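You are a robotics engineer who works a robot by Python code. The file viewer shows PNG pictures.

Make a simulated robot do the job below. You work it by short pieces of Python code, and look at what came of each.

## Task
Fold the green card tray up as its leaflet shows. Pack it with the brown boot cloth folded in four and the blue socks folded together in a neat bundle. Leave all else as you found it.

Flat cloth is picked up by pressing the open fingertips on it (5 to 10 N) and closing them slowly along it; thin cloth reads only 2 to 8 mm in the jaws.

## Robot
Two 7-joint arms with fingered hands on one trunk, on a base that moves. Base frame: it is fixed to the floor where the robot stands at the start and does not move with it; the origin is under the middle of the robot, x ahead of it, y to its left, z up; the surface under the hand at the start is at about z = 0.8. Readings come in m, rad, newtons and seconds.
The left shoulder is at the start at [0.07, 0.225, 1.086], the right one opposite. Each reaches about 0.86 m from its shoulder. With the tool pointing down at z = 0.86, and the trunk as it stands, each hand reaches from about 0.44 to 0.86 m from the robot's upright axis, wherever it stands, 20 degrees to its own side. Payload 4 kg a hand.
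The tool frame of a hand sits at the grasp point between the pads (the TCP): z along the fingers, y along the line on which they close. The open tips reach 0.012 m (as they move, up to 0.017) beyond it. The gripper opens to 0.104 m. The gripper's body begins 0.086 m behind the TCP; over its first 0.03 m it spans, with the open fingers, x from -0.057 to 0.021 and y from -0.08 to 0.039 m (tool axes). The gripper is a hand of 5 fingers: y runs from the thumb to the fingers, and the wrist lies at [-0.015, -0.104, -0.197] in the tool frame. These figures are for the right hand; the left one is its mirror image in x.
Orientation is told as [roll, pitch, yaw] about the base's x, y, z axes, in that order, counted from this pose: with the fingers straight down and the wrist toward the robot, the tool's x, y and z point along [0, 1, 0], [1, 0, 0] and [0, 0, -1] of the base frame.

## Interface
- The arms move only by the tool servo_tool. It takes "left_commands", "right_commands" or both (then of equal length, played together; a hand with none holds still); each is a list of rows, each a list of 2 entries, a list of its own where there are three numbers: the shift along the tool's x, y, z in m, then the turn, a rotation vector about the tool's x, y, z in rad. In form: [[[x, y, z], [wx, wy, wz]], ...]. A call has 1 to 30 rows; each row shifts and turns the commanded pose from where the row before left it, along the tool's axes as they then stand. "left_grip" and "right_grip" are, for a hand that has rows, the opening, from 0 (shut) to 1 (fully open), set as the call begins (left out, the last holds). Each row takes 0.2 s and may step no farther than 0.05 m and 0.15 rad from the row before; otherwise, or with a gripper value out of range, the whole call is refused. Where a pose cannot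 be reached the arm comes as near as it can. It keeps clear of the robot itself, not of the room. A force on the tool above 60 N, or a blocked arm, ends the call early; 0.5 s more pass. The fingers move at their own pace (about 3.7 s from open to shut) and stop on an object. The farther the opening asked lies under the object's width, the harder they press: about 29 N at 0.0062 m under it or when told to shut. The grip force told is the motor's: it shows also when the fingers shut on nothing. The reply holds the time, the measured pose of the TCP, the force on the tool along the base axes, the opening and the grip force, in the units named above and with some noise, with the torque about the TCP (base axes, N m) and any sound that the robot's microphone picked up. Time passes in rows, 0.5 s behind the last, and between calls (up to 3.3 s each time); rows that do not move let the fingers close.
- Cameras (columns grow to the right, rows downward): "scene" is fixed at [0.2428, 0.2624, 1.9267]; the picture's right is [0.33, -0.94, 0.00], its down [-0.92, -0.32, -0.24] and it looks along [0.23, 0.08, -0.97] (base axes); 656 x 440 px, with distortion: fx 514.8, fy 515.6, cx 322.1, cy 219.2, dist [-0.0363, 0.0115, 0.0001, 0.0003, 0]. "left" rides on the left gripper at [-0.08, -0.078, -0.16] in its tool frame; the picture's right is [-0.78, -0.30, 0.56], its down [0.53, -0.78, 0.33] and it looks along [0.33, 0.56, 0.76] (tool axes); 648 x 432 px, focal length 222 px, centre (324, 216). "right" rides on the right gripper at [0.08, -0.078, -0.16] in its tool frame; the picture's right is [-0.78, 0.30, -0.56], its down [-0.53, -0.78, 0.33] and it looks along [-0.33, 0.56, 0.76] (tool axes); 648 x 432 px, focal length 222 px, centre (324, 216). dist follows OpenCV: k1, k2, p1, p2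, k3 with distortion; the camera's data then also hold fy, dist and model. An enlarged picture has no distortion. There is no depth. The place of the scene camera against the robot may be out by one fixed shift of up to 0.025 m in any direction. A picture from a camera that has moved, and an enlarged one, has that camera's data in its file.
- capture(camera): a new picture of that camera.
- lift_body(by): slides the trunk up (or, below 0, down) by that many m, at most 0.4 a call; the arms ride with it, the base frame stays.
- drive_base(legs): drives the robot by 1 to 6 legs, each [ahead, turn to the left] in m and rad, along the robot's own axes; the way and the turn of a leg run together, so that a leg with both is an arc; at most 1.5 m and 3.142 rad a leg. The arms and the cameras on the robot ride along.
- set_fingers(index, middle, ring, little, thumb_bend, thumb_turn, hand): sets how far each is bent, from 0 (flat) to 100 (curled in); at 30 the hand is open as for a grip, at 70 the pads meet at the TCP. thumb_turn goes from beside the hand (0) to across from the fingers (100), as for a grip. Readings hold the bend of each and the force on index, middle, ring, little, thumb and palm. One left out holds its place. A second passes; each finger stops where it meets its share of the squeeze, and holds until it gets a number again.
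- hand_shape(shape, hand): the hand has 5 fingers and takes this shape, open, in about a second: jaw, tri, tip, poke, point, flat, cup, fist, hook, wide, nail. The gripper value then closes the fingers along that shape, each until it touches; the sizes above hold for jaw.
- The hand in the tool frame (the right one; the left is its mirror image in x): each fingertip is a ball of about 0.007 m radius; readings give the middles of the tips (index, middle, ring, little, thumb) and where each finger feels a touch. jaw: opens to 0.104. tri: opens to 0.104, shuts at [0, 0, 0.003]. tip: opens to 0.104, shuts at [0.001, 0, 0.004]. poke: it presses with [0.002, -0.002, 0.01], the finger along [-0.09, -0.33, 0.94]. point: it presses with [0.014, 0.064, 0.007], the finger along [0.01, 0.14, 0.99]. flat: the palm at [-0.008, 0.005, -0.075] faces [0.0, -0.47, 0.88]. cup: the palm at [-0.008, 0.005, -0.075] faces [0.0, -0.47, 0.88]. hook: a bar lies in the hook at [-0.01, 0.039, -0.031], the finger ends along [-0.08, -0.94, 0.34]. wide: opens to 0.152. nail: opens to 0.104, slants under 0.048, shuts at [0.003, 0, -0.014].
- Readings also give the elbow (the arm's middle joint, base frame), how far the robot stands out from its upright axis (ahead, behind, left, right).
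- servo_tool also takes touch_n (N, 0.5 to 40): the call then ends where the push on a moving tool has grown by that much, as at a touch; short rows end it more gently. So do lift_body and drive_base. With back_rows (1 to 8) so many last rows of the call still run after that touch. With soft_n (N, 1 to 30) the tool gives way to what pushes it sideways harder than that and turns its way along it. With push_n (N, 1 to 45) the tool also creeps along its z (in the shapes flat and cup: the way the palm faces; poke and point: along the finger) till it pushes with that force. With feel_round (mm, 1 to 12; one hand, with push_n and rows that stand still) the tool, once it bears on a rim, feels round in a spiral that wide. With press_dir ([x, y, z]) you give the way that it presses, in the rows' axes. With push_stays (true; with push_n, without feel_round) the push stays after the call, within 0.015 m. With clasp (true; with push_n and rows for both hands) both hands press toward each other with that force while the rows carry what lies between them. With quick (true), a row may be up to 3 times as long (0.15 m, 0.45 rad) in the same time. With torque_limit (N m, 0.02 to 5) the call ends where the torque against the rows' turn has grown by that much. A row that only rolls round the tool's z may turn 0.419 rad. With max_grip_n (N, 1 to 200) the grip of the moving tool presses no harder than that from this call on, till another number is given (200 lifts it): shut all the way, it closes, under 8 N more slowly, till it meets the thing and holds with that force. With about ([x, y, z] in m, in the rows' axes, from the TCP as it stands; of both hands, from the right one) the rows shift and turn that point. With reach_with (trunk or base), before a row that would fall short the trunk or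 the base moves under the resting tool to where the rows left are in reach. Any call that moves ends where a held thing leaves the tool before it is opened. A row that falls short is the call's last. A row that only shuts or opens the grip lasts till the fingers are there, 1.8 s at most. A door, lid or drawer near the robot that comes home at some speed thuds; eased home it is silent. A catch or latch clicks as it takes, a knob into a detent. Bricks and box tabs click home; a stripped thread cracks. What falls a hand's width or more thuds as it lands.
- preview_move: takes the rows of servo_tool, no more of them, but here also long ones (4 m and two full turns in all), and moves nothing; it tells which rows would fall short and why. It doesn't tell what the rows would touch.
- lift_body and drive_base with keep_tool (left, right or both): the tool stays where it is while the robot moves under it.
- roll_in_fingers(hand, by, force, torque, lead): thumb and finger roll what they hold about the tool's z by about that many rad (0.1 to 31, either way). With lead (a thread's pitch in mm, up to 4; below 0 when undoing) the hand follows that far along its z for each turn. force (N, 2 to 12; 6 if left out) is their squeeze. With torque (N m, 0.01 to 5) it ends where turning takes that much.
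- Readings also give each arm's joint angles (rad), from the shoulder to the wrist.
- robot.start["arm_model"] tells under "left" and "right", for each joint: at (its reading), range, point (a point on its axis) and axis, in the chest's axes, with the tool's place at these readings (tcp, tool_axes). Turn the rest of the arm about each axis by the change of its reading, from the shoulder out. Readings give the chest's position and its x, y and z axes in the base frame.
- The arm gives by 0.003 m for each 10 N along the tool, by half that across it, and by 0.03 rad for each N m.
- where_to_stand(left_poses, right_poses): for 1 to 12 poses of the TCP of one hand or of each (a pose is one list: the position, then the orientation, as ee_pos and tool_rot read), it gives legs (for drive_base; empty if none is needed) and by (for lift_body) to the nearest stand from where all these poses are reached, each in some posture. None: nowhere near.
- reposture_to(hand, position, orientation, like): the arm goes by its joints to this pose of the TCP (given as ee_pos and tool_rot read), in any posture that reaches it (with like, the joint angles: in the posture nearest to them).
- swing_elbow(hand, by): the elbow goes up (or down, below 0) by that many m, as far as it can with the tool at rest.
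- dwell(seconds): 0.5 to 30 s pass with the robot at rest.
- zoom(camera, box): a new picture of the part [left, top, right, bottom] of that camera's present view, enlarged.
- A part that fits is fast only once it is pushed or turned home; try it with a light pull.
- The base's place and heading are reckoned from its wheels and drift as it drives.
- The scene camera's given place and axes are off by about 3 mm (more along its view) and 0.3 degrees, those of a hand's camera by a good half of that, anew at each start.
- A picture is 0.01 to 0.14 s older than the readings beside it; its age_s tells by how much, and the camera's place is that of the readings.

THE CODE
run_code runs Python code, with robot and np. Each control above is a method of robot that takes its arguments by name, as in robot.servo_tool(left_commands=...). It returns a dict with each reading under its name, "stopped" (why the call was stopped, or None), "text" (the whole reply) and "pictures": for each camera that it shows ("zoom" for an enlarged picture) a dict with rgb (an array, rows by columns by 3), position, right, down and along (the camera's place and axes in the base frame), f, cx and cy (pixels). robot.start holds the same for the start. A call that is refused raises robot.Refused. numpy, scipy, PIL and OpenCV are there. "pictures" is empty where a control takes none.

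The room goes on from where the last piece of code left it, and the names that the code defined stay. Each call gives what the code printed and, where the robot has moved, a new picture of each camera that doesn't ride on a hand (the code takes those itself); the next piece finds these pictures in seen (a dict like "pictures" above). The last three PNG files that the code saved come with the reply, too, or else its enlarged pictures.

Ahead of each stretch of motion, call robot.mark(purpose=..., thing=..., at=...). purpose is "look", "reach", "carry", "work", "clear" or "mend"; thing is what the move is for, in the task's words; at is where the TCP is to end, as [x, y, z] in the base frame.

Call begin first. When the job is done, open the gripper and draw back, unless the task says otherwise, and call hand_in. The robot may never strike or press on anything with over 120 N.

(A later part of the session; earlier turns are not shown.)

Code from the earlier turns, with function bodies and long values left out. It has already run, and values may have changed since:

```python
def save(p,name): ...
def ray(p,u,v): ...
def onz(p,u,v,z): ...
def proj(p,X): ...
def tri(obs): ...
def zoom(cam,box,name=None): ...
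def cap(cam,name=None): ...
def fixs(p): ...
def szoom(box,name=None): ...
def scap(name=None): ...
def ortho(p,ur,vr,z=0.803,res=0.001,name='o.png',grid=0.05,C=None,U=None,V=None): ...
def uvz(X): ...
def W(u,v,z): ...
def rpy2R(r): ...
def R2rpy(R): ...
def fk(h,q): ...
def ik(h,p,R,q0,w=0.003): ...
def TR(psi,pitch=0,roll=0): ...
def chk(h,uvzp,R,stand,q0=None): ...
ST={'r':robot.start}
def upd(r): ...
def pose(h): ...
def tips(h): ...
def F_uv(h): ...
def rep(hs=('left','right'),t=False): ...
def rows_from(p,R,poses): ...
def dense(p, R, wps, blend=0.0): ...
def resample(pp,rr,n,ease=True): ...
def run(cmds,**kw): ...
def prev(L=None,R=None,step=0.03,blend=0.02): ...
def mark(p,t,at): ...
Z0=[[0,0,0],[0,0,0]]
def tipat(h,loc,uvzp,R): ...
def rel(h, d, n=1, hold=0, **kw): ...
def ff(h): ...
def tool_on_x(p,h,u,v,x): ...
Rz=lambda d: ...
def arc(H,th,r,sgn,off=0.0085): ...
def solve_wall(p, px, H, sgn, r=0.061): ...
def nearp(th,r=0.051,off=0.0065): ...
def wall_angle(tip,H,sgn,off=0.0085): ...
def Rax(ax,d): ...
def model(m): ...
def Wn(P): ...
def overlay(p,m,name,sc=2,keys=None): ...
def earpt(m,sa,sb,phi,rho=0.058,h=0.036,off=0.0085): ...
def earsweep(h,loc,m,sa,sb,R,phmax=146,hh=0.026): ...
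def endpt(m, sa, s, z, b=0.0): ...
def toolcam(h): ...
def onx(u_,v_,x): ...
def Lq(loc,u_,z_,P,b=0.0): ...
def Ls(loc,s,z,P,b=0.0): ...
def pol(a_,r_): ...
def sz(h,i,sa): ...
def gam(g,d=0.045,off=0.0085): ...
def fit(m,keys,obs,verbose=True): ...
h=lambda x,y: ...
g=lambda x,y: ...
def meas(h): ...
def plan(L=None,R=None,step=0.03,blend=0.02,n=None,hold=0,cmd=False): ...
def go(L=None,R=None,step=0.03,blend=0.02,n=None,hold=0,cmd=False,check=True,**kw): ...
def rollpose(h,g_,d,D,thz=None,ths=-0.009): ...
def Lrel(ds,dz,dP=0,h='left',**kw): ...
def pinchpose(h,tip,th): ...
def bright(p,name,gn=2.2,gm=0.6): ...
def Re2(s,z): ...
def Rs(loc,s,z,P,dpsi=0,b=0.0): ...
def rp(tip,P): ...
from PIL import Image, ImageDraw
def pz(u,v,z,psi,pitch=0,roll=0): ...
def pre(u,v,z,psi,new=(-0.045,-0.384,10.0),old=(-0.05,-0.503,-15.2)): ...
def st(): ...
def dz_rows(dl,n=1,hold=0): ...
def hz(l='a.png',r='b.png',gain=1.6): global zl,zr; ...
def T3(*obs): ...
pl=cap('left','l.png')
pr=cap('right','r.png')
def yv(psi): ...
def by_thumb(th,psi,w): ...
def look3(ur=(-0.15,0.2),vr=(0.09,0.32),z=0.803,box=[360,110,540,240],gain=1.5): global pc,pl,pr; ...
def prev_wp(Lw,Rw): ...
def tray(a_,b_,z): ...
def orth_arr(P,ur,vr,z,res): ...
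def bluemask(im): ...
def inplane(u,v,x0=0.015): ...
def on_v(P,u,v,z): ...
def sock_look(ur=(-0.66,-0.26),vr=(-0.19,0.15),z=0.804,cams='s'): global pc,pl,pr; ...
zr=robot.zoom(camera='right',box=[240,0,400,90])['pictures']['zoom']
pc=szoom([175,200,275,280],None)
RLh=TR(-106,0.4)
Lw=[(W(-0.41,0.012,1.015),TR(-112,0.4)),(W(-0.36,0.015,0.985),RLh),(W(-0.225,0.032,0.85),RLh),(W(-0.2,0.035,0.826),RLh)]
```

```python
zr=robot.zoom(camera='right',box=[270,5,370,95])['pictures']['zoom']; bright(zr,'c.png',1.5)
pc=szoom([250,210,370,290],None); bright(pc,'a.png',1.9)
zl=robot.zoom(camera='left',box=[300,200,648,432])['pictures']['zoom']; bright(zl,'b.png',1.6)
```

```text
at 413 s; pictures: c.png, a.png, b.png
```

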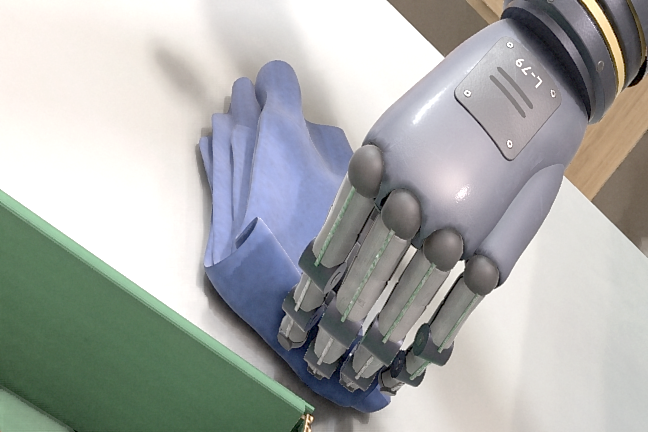

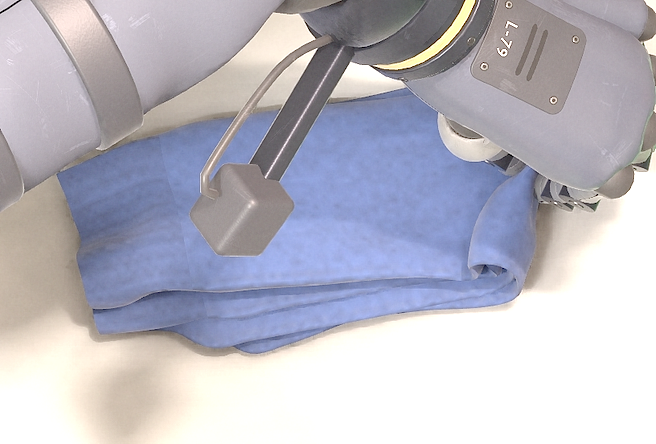

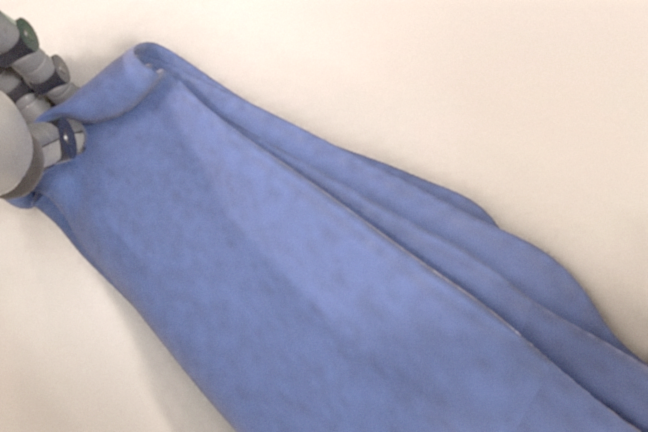

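```python
mark('clear','blue socks',W(-0.17,0.03,0.85))
y_=yv(-100)
e_=np.array([-0.2,0.035])+0.034*y_
go([(W(*e_,0.824),RLh)],None,n=8,cmd=True,left_grip=0.4); st()
mark('reach','blue socks',W(-0.288,0.008,0.858))
RLq=TR(-80,0.4)
go([(W(e_[0]+0.004,e_[1],0.862),RLh),(W(-0.288,0.008,0.862),RLq)],None,step=0.02,blend=0.02,cmd=True,left_grip=0.52); st()
sock_look(ur=(-0.46,-0.12),vr=(-0.1,0.15),cams='sl')
zr=robot.zoom(camera='right',box=[270,5,370,95])['pictures']['zoom']; bright(zr,'c.png',1.5)
```

```text
left [-0.1664  0.03    0.8212] w 0.041 gf 0.0 F [-0.5, 2.8, 0.1] ff [0.1, 0.0, 0.1, 0.0, 0.1, 0.0]
right [0.2693 0.0521 0.9497] w 0.0472 gf 0.1 F [-0.8, -0.2, -0.4] ff [0.1, 0.0, 0.1, 0.0, 0.0, 0.0]
stopped None heard None t 415.3
left [-0.2882  0.0088  0.8588] w 0.0536 gf 0.0 F [0.7, 0.3, -0.5] ff [0.0, 0.0, 0.0, 0.0, 0.0, 0.0]
right [0.2693 0.0521 0.9498] w 0.0472 gf 0.1 F [-0.8, -0.4, -0.3] ff [0.0, 0.1, 0.0, 0.0, 0.1, 0.1]
stopped None heard None t 418.0
at 418 s; pictures: scene, a.png, b.png, c.png
```

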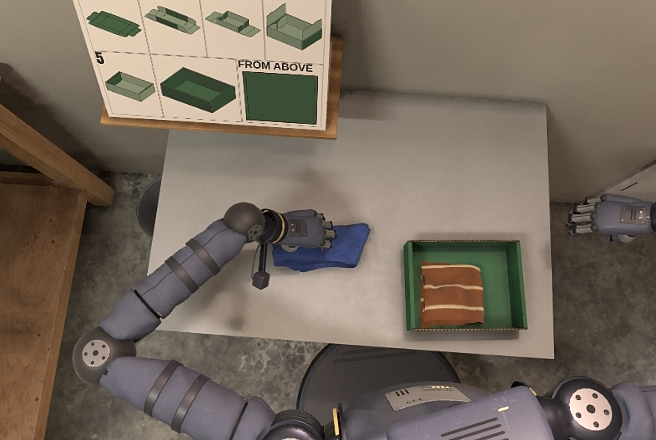

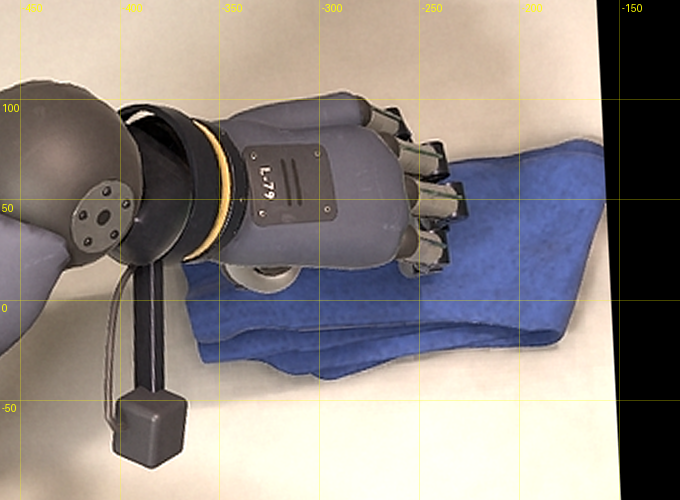

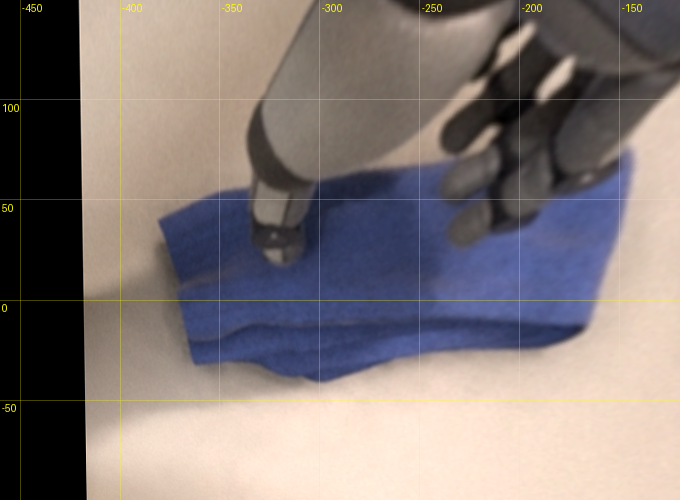

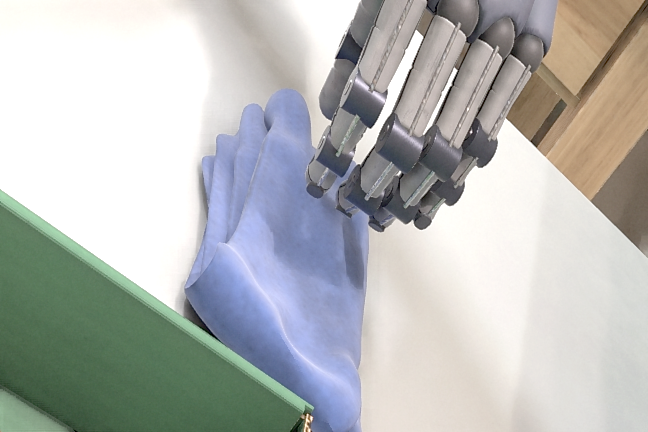

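```python
qT=np.array([-0.2685,0.015]); RLq=TR(-83,0.4)
mark('reach','blue socks',W(*qT,0.817))
go([(W(*qT,0.835),RLq),(W(*qT,0.8135),RLq)],None,step=0.009,blend=0.006,hold=2); st()
mark('work','blue socks',W(*qT,0.817))
upd(robot.servo_tool(left_commands=[Z0]*12,left_grip=0,push_n=9,max_grip_n=20)); st()
sock_look(ur=(-0.46,-0.12),vr=(-0.1,0.15),cams='s')
zl=robot.zoom(camera='left',box=[250,130,520,400])['pictures']['zoom']; bright(zl,'b.png',1.6)
zr=robot.zoom(camera='right',box=[270,5,370,95])['pictures']['zoom']; bright(zr,'c.png',1.5)
```

```text
left [-0.2678  0.0152  0.8187] w 0.0544 gf 0.1 F [-2.76, 0.94, 13.09] ff [0.0, 0.0, 0.0, 0.0, 0.0, 0.0]
right [0.2696 0.0511 0.9499] w 0.0472 gf 0.1 F [-0.85, 0.63, 0.35] ff [0.0, 0.1, 0.1, 0.1, 0.0, 0.1]
stopped None heard None t 420.0
left [-0.2683  0.0145  0.8198] w 0.0 gf 20.0 F [-1.39, -0.05, 9.04] ff [0.0, 0.0, 0.0, 0.0, 0.0, 0.0]
right [0.2694 0.0515 0.9501] w 0.0472 gf 0.0 F [-0.98, 0.96, 0.42] ff [0.0, 0.0, 0.0, 0.1, 0.0, 0.0]
stopped None heard None t 425.1
at 425 s; pictures: scene, a.png, b.png, c.png
```

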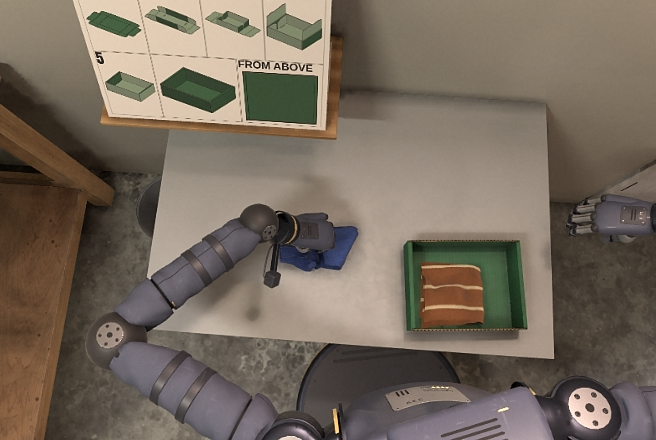

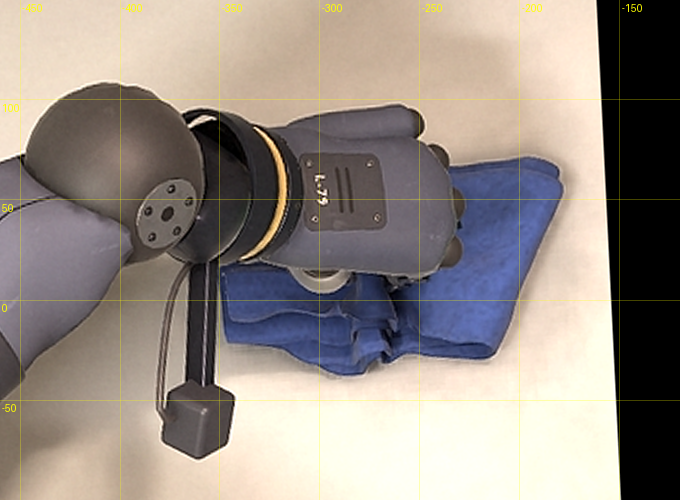

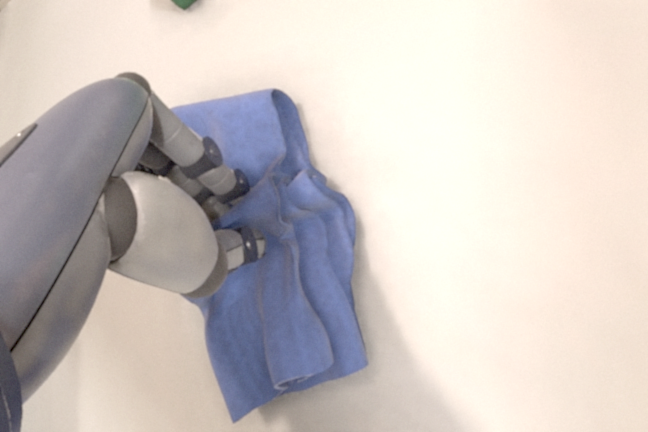

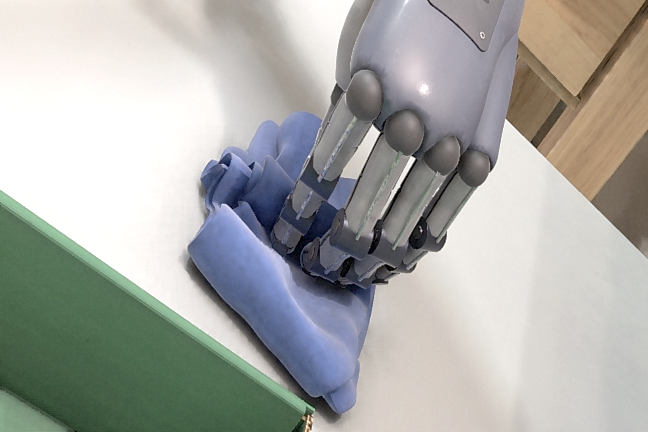

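```python
mark('carry','blue socks',W(-0.26,0.025,0.95))
go([(W(*qT,0.89),RLq),(W(-0.26,0.025,0.955),RLq)],None,step=0.012,blend=0.02,hold=2); st()
pc=szoom([250,190,380,290],None); bright(pc,'a.png',1.9)
zl=robot.zoom(camera='left',box=[250,150,480,380])['pictures']['zoom']; bright(zl,'b.png',1.6)
zr=robot.zoom(camera='right',box=[260,0,400,95])['pictures']['zoom']; bright(zr,'c.png',1.5)
```

```text
left [-0.261   0.0258  0.9513] w 0.0 gf 19.8 F [-0.19, 1.1, -2.13] ff [0.0, 0.0, 0.0, 0.0, 0.0, 0.1]
right [0.2693 0.0521 0.9499] w 0.0472 gf 0.0 F [-1.33, 0.8, 1.87] ff [0.0, 0.1, 0.1, 0.0, 0.0, 0.1]
stopped None heard None t 428.2
at 429 s; pictures: scene, a.png, b.png, c.png
```

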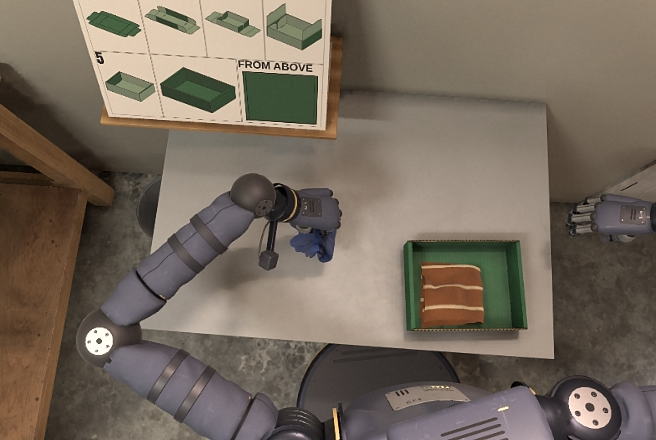

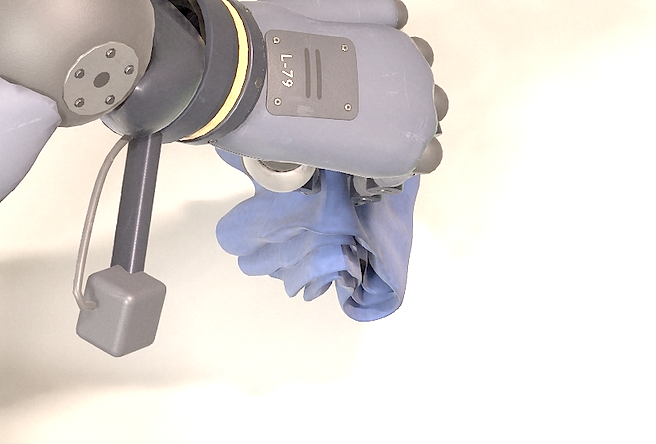

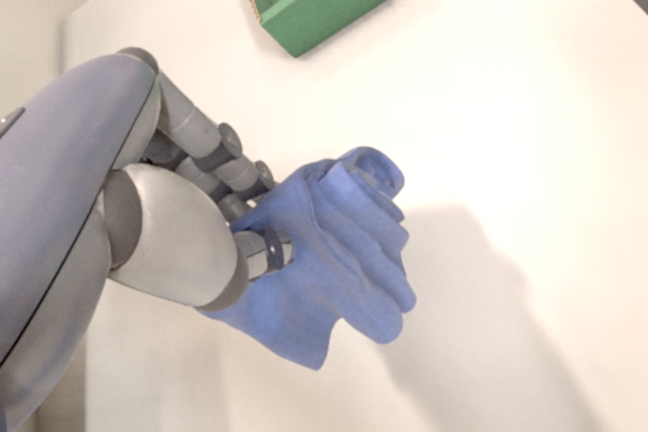

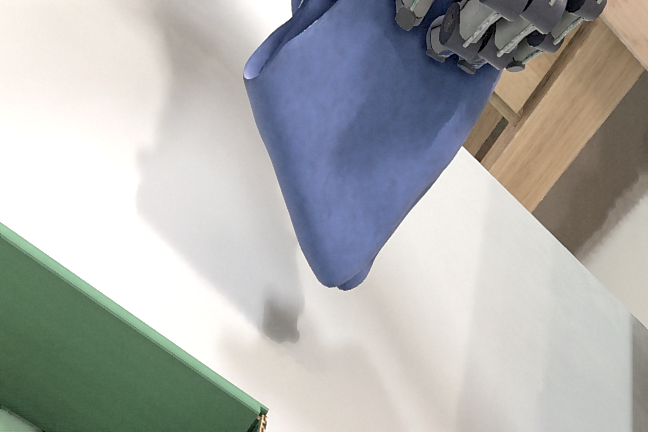

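```python
pt=szoom([385,215,555,355],None)
print('cloth crease',[np.round(uvz(onz(pt,u,v,0.812))[:2],3) for u,v in [(360,175),(367,235),(370,340)]])
RLz=TR(2,0.4)
Lw=[(W(-0.2,0.06,0.985),TR(-65,0.4)),(W(0.0,0.135,0.99),TR(-15,0.4)),(tray(0.048,0.175,0.975),RLz),(tray(0.048,0.172,0.922),RLz)]
Rw=[(W(0.34,0.08,0.97),TR(80,0.4))]
mark('carry','blue socks',tray(0.048,0.172,0.922))
go(Lw,Rw,step=0.024,blend=0.04,hold=1); st()
def tray_look():
    global pl,pr,pc
    pl=robot.capture(camera='left')['pictures']['left']; bright(pl,'b.png',1.5)
    pr=robot.zoom(camera='right',box=[110,0,400,220])['pictures']['zoom']; bright(pr,'c.png',1.4)
    pc=szoom([380,170,570,350],None); bright(pc,'a.png',1.4)
tray_look()
```

```text
cloth crease [array([ 0.092, -0.011]), array([ 0.097, -0.052]), array([ 0.099, -0.122])]
left [0.0844 0.1237 0.9225] w 0.0 gf 19.7 F [0.5, 0.0, 1.0] ff [0.0, 0.1, 0.0, 0.0, 0.0, 0.1]
right [0.3395 0.0803 0.9701] w 0.0472 gf 0.1 F [-0.5, -0.5, 2.0] ff [0.1, 0.0, 0.1, 0.0, 0.0, 0.0]
stopped None heard None t 433.3
at 434 s; pictures: scene, b.png, c.png, a.png
```

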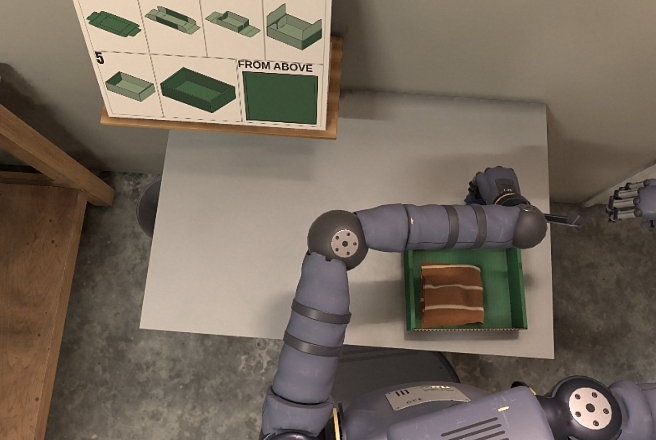

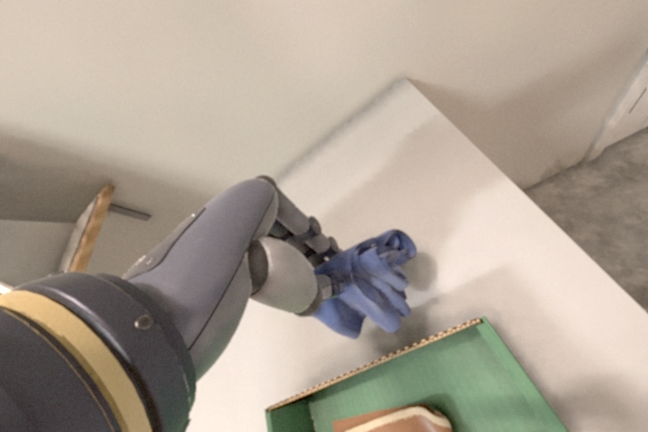

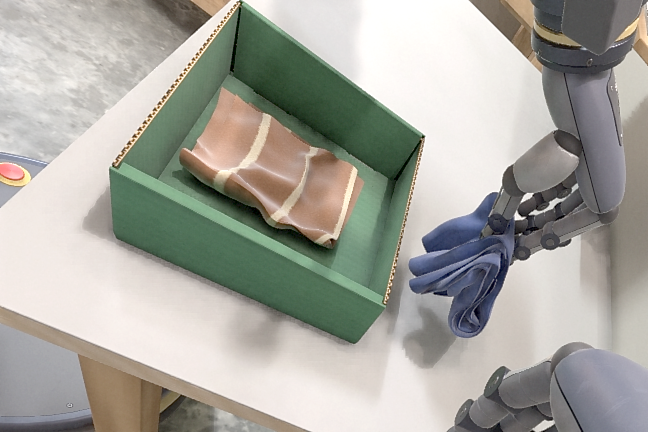

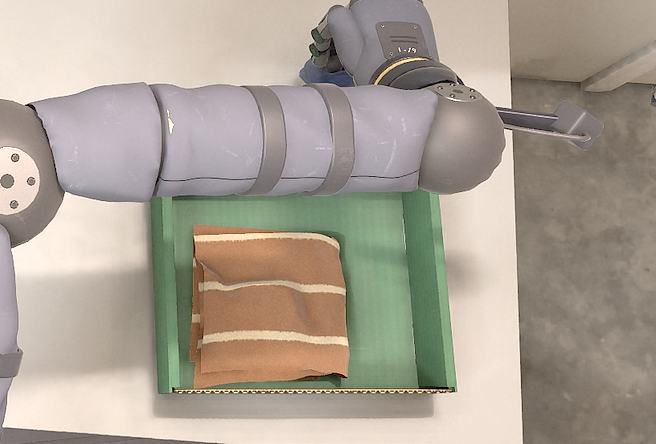

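```python
zl=robot.zoom(camera='left',box=[290,215,450,350])['pictures']['zoom']; bright(zl,'b.png',1.7)
zr=robot.zoom(camera='right',box=[290,80,410,185])['pictures']['zoom']; bright(zr,'c.png',1.6)
for a_,b_ in [((395,332),(410,265)),((408,312),(411,288)),((358,337),(424,245)),((414,250),(468,335))]:
    print(T3((pl,*a_),(pr,*b_)))
```

```text
(array([0.0911, 0.061 , 0.8549]), ([0.001505314276969169, 0.0015053142769692475],))
(array([0.1075, 0.0718, 0.8467]), ([0.00010489786297806578, 0.00010489786297827396],))
(array([0.0516, 0.0688, 0.8508]), ([0.0021875093505553107, 0.002187509350555469],))
(array([0.1438, 0.1208, 0.8687]), ([0.005766246336001367, 0.0057662463360015495],))
at 434 s; pictures: b.png, c.png
```

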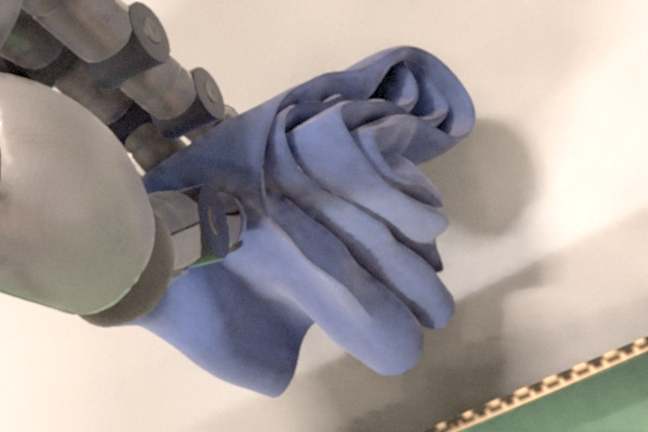

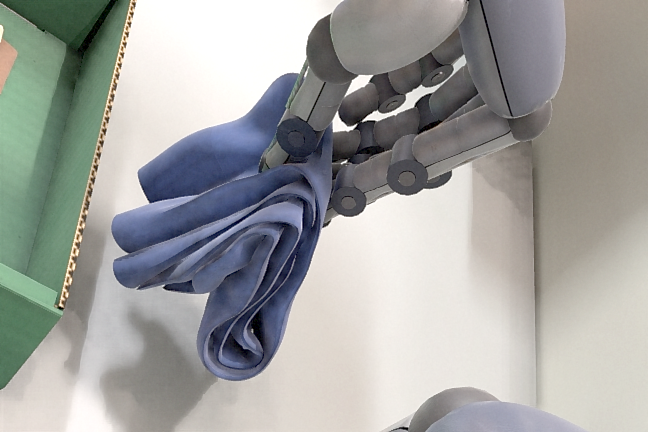

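```python
RLp=TR(2,26)
mark('carry','blue socks',tray(0.055,0.05,0.93))
go([(tray(0.043,0.16,0.93),RLp)],None,n=5,hold=1,cmd=True); st()
tray_look()
zr=robot.zoom(camera='right',box=[290,80,410,185])['pictures']['zoom']; bright(zr,'c.png',1.6)
```

```text
left [0.0809 0.1113 0.9304] w 0.0 gf 20.1 F [2.6, 1.0, -2.1] ff [0.0, 0.0, 0.1, 0.0, 0.1, 0.0]
right [0.3395 0.0804 0.9702] w 0.0472 gf 0.1 F [-1.0, -0.4, 0.6] ff [0.0, 0.1, 0.0, 0.0, 0.1, 0.1]
stopped None heard None t 435.6
at 436 s; pictures: scene, b.png, a.png, c.png
```

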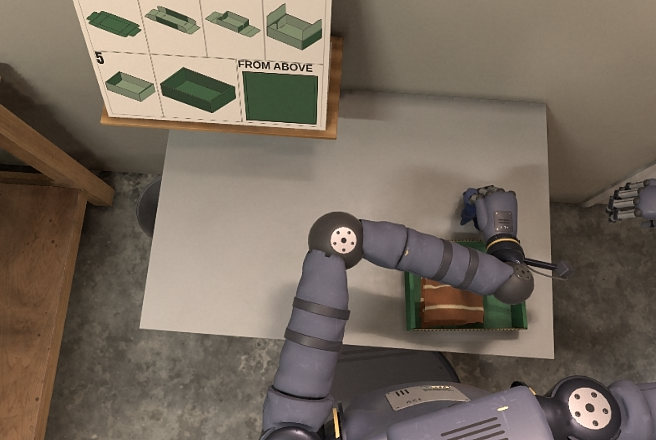

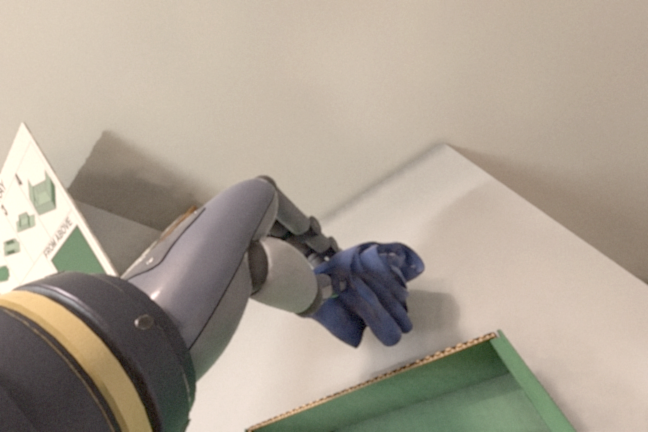

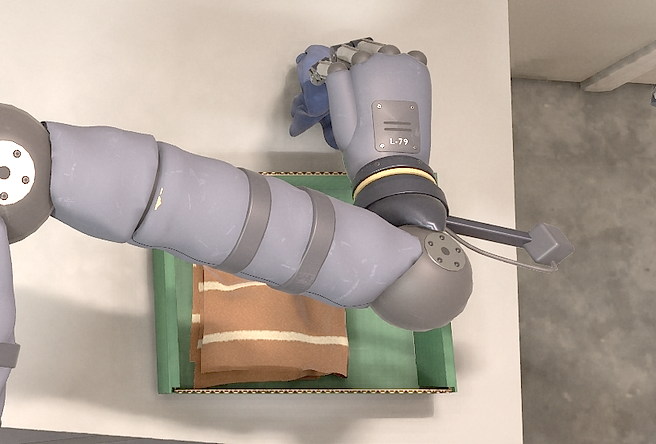

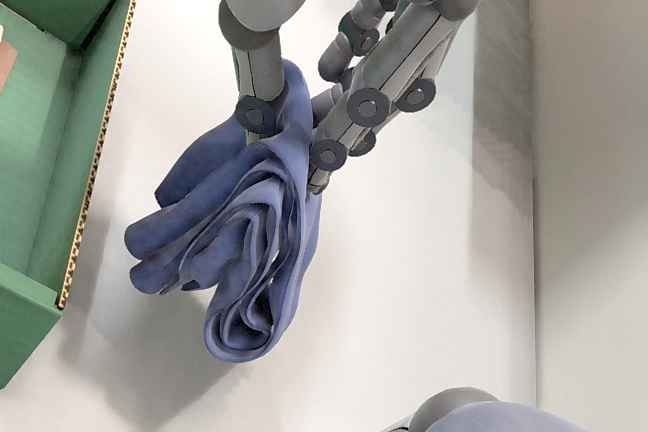

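```python
upd(robot.drive_base(legs=[[-0.11,0.0]])); st(); print(ST['r']['robot x, y, heading'])
pl=robot.capture(camera='left')['pictures']['left']; bright(pl,'b.png',1.5)
pr=robot.zoom(camera='right',box=[200,0,440,180])['pictures']['zoom']; bright(pr,'c.png',1.5)
pc=szoom([380,170,570,350],None); bright(pc,'a.png',1.4)
```

```text
left [0.1    0.0022 0.9308] w 0.0 gf 19.9 F [1.3, -1.0, -1.3] ff [0.0, 0.0, 0.1, 0.0, 0.0, 0.1]
right [ 0.3588 -0.0292  0.9706] w 0.0472 gf 0.2 F [-1.1, -0.4, 0.7] ff [0.0, 0.0, 0.0, 0.0, 0.0, 0.0]
stopped None heard None t 437.8
[0.0177, -0.022, 0.438]
at 438 s; pictures: scene, b.png, c.png, a.png
```

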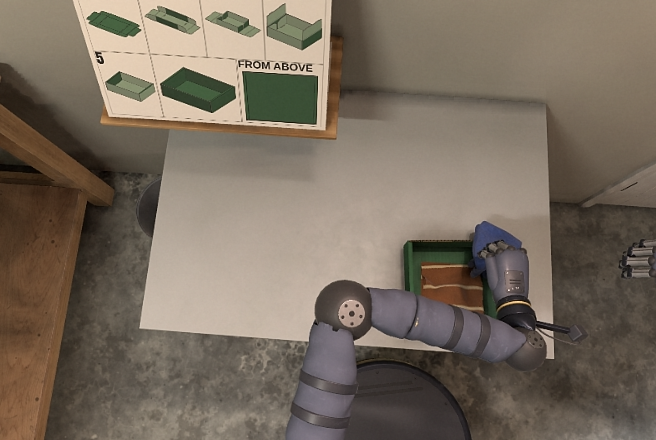

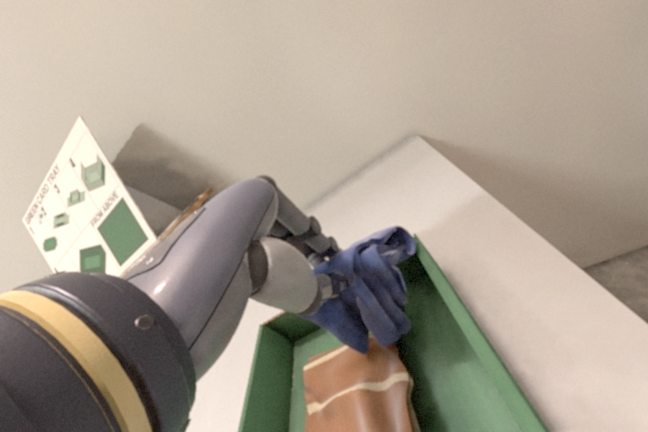

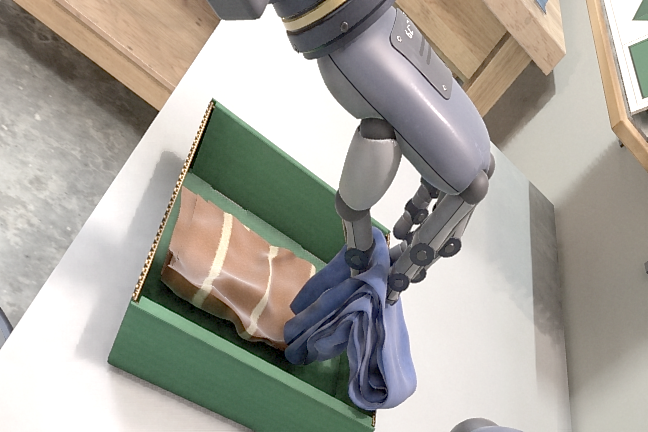

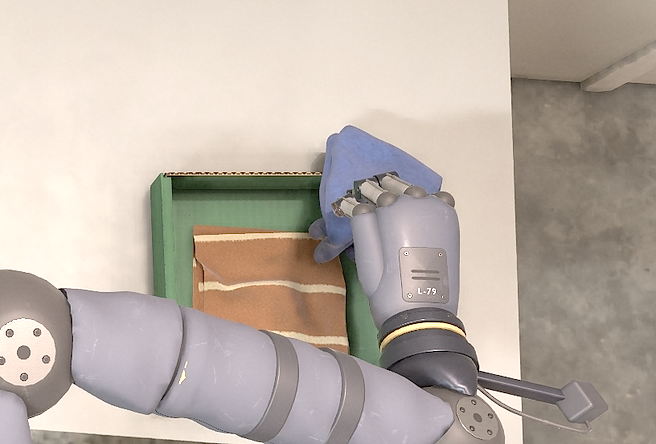

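```python
seq=[(0.045,0.060,0.922,44),(0.044,0.050,0.895,44)]
rest=[(0.044,0.005,0.878,30),(0.044,-0.028,0.853,10),(0.044,-0.036,0.838,-4)]
print(prev_wp([(tray(a_,b_,z),TR(2,pt_)) for a_,b_,z,pt_ in seq+rest],None))
mark('carry','blue socks',tray(0.044,0.05,0.895))
go([(tray(a_,b_,z),TR(2,pt_)) for a_,b_,z,pt_ in seq],None,step=0.012,blend=0.008,hold=1); st()
def tl2():
    global pl,pr,pc
    pl=robot.zoom(camera='left',box=[230,170,500,432])['pictures']['zoom']; bright(pl,'b.png',1.7)
    pr=robot.zoom(camera='right',box=[220,50,400,190])['pictures']['zoom']; bright(pr,'c.png',1.6)
    pc=szoom([385,205,555,345],None); bright(pc,'a.png',1.4)
tl2()
```

```text
every row is in reach
left fingertips at the last pose, as now bent (base frame): [[0.446, -0.035, 0.835], [0.442, -0.016, 0.833], [0.436, -0.003, 0.838], [0.434, 0.013, 0.849], [0.424, -0.03, 0.835]]
left [0.0874 0.0038 0.8948] w 0.0 gf 20.6 F [1.0, 0.4, -1.5] ff [0.1, 0.0, 0.0, 0.0, 0.0, 0.0]
right [ 0.3583 -0.0279  0.9701] w 0.0472 gf 0.0 F [-2.2, -0.6, 0.7] ff [0.1, 0.0, 0.0, 0.1, 0.0, 0.1]
stopped None heard None t 441.1
at 442 s; pictures: scene, b.png, c.png, a.png
```

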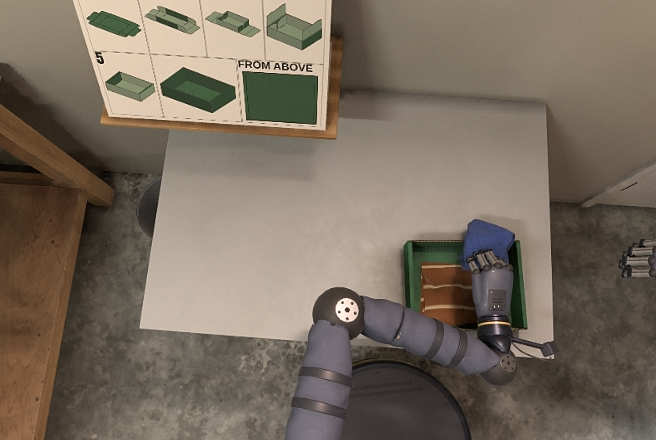

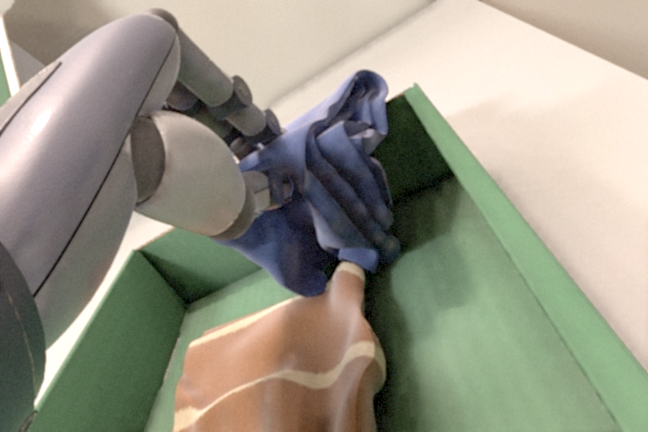

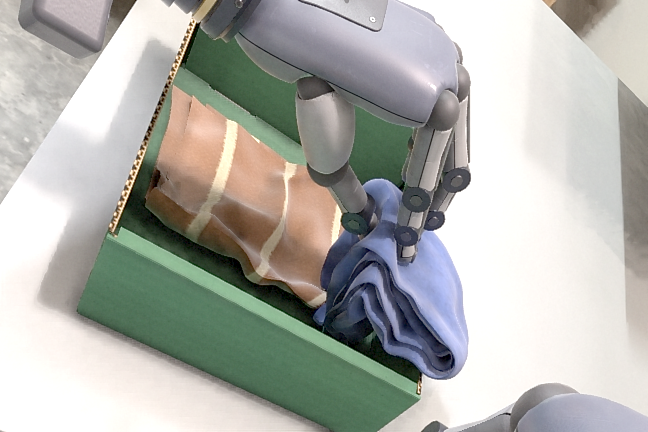

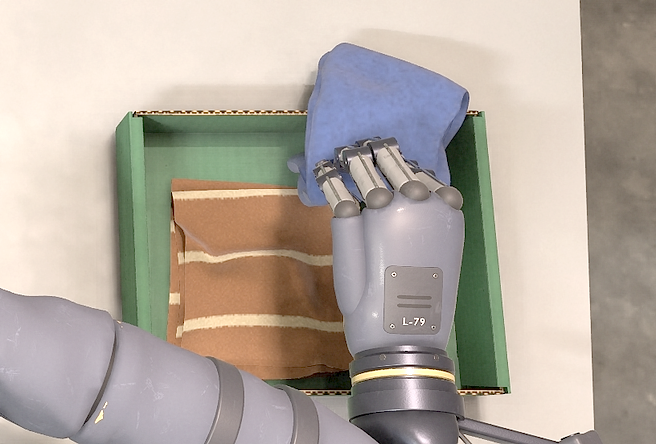

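```python
rest=[(0.046,0.005,0.878,30),(0.048,-0.027,0.855,11),(0.049,-0.033,0.842,0)]
mark('carry','blue socks',tray(0.049,-0.033,0.842))
go([(tray(a_,b_,z),TR(2,pt_)) for a_,b_,z,pt_ in rest],None,step=0.010,blend=0.01,hold=1,cmd=True); st()
tl2()
```

```text
left [ 0.0989 -0.0789  0.8416] w 0.0 gf 19.7 F [0.2, 0.0, 1.2] ff [0.0, 0.0, 0.0, 0.1, 0.1, 0.0]
right [ 0.3583 -0.028   0.97  ] w 0.0472 gf 0.0 F [-1.0, -0.8, -0.3] ff [0.1, 0.0, 0.1, 0.1, 0.0, 0.0]
stopped None heard None t 446.6
at 447 s; pictures: scene, b.png, c.png, a.png
```

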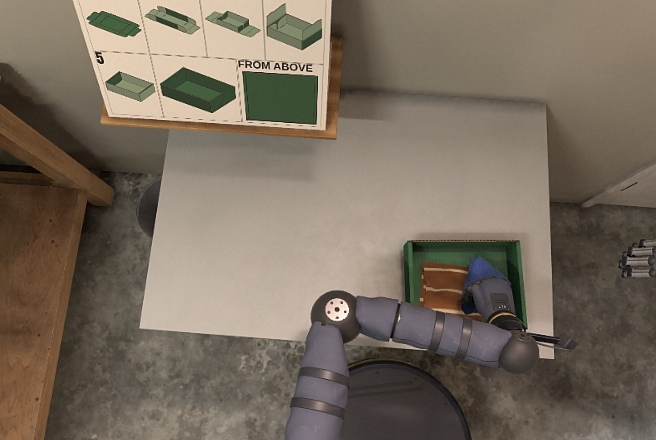

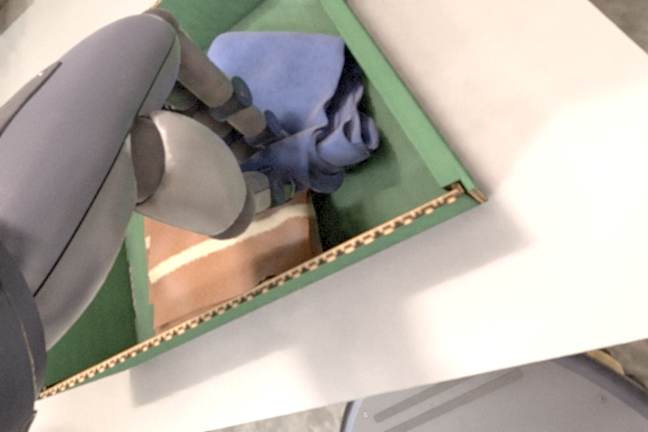

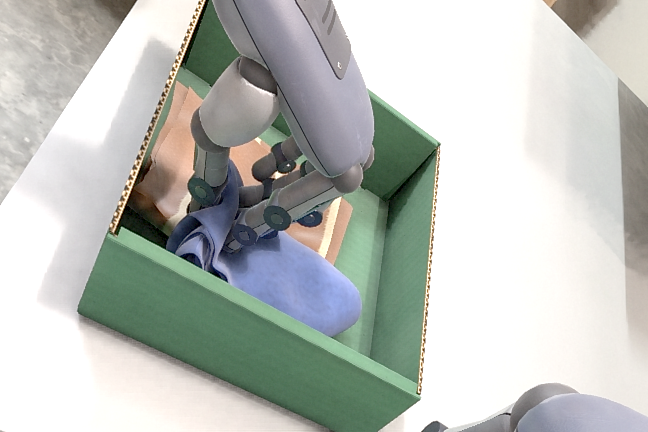

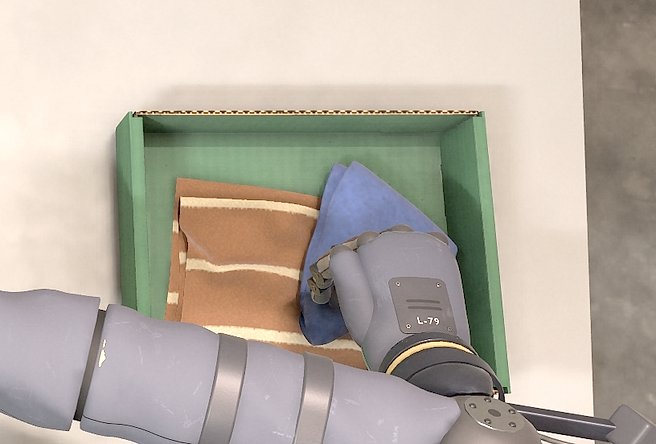

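```python
mark('clear','blue socks',tray(0.049,-0.045,0.91))
go([(tray(0.049,-0.034,0.836),TR(2,-4))],None,n=2,cmd=True); st()
go([(tray(0.049,-0.043,0.836),TR(2,-4))],None,n=6,cmd=True,left_grip=0.3); st()
go([(tray(0.049,-0.046,0.865),TR(2,-4)),(tray(0.049,-0.046,0.915),TR(2,-4))],None,step=0.013,blend=0.005,cmd=True); st()
tl2()
```

```text
left [ 0.0991 -0.0797  0.8367] w 0.0 gf 20.0 F [0.5, 0.8, 4.3] ff [0.1, 0.0, 0.0, 0.0, 0.0, 0.0]
right [ 0.3584 -0.0281  0.9701] w 0.0472 gf 0.0 F [-1.4, -0.9, 0.1] ff [0.0, 0.1, 0.0, 0.0, 0.1, 0.0]
stopped None heard None t 447.6
left [ 0.0996 -0.0884  0.8361] w 0.0346 gf 0.1 F [0.4, 1.7, 1.5] ff [0.1, 0.1, 0.0, 0.1, 0.0, 0.0]
right [ 0.3582 -0.028   0.9701] w 0.0472 gf 0.0 F [-1.4, -0.8, 0.0] ff [0.1, 0.0, 0.1, 0.0, 0.0, 0.0]
stopped None heard None t 449.4
left [ 0.1005 -0.0914  0.9149] w 0.031 gf 0.1 F [-0.9, 0.7, -0.7] ff [0.0, 0.0, 0.1, 0.1, 0.0, 0.1]
right [ 0.3584 -0.0279  0.9703] w 0.0472 gf 0.0 F [-1.9, -1.4, 1.2] ff [0.0, 0.0, 0.0, 0.1, 0.0, 0.0]
stopped None heard None t 451.5
at 452 s; pictures: scene, b.png, c.png, a.png
```

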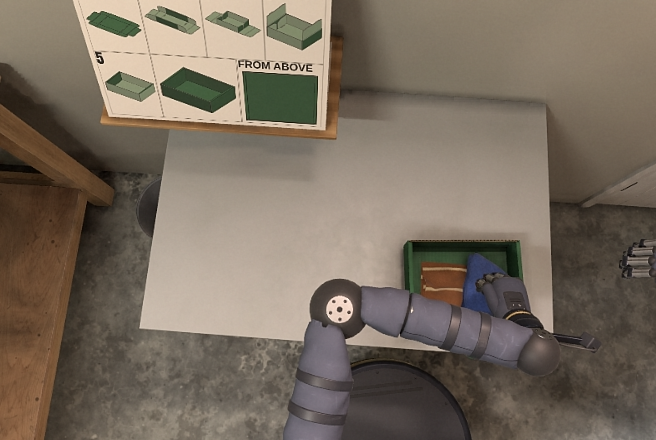

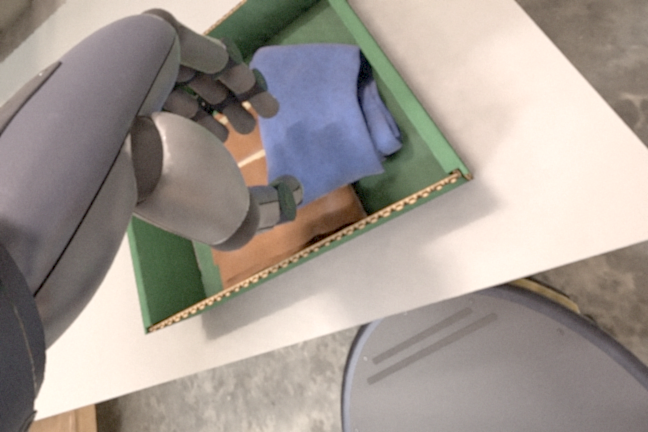

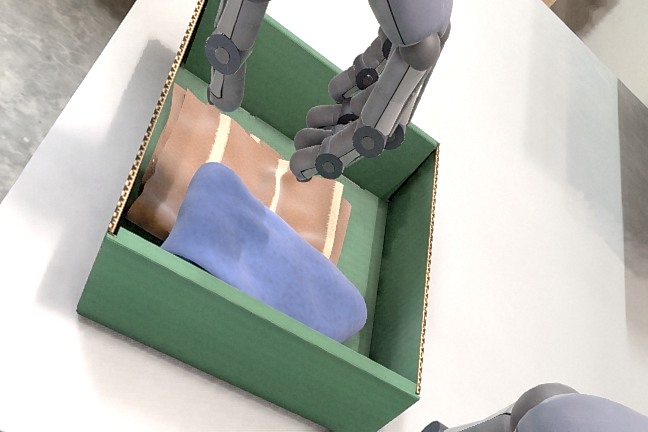

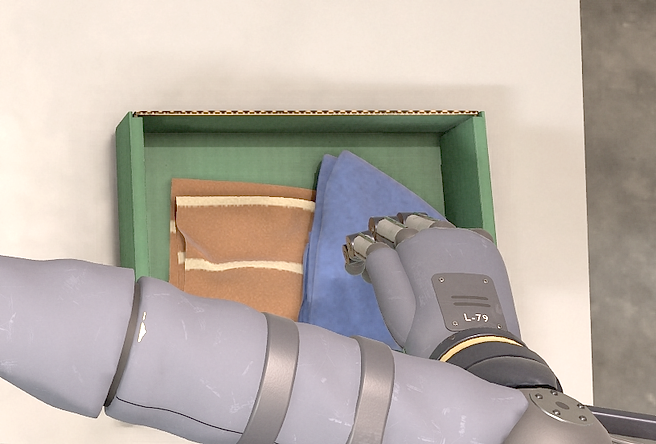

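```python
mark('clear','blue socks',W(-0.25,-0.03,0.97))
go([(tray(0.03,-0.04,0.95),TR(-5,0)),(W(-0.25,-0.03,0.97),TR(-65,0))],[meas('right')],step=0.028,blend=0.03,hold=2,left_grip=1.0,right_grip=1.0); st()
pc=szoom([390,225,545,345],None); bright(pc,'a.png',1.5)
pr=robot.zoom(camera='right',box=[230,70,350,185])['pictures']['zoom']; bright(pr,'c.png',1.6)
pl=robot.capture(camera='left')['pictures']['left']; bright(pl,'b.png',1.5)
```

```text
left [-0.251  -0.0307  0.9698] w 0.0968 gf 0.1 F [0.36, -0.12, -0.54] ff [0.0, 0.0, 0.0, 0.1, 0.0, 0.0]
right [ 0.3583 -0.028   0.97  ] w 0.095 gf 0.0 F [-1.77, -0.52, 0.32] ff [0.1, 0.0, 0.0, 0.0, 0.0, 0.0]
stopped None heard None t 455.0
at 456 s; pictures: scene, a.png, c.png, b.png
```

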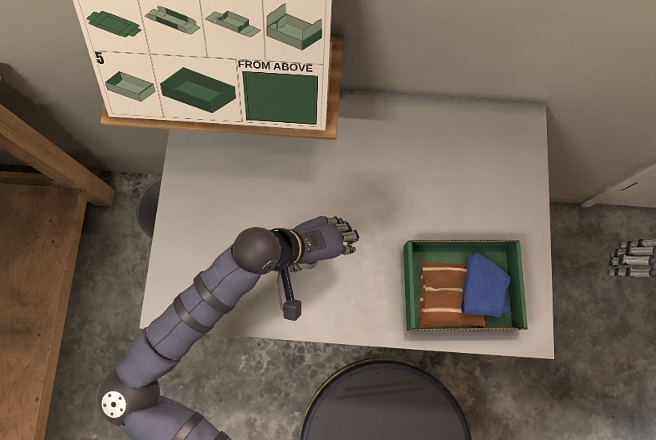

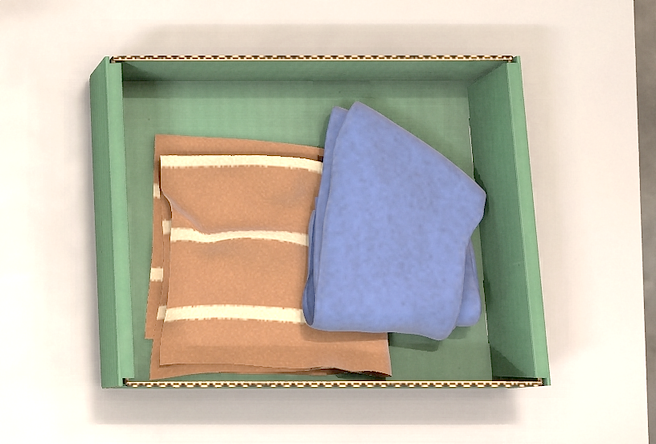

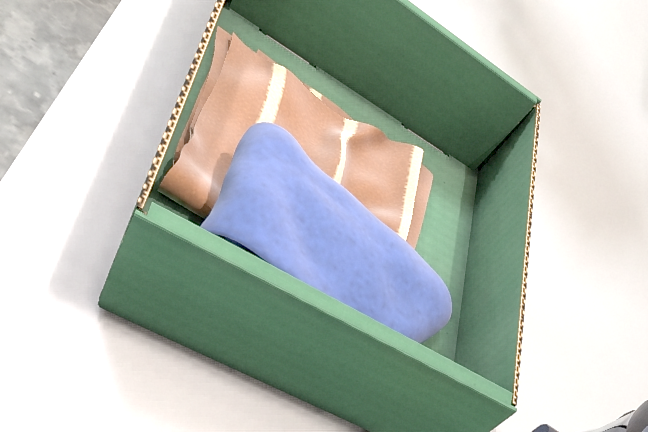

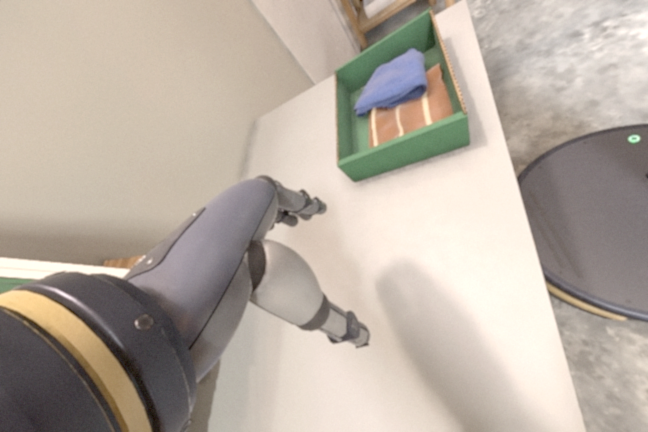

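```python
zl=robot.zoom(camera='left',box=[320,10,490,190])['pictures']['zoom']; bright(zl,'b.png',1.6)
print('bundle near-left',T3((pc,315,322),(pr,265,128)))
print('bundle near-right',T3((pc,446,338),(pr,203,226)))
print('bundle heel tip',T3((pc,357,104),(pr,450,305)))
print('rim far-right',T3((pc,518,57),(pr,514,408)),'rim far-left',T3((pc,108,57),(pr,540,102)))
s1=robot.capture(camera='scene')['pictures']['scene']
a0=np.array(robot.start['pictures']['scene']['rgb']); a1=np.array(s1['rgb'])
Image.fromarray(np.vstack([a0,a1])).save('a.png')
zf=szoom([70,0,350,140],'c.png')
```

```text
bundle near-left (array([ 0.0512, -0.1037,  0.8341]), ([0.001554116760059016, 0.0015541167600590083],))
bundle near-right (array([ 0.1269, -0.109 ,  0.83  ]), ([0.0002780422066782274, 0.0002780422066782154],))
bundle heel tip (array([0.0776, 0.0234, 0.8251]), ([0.0009926945485363842, 0.0009926945485365106],))
rim far-right (array([0.1586, 0.0501, 0.8634]), ([0.0005233364295442534, 0.0005233364295441198],)) rim far-left (array([-0.0759,  0.034 ,  0.8648]), ([0.00010589184087947458, 0.00010589184087930681],))
at 458 s; pictures: b.png, a.png, c.png
```

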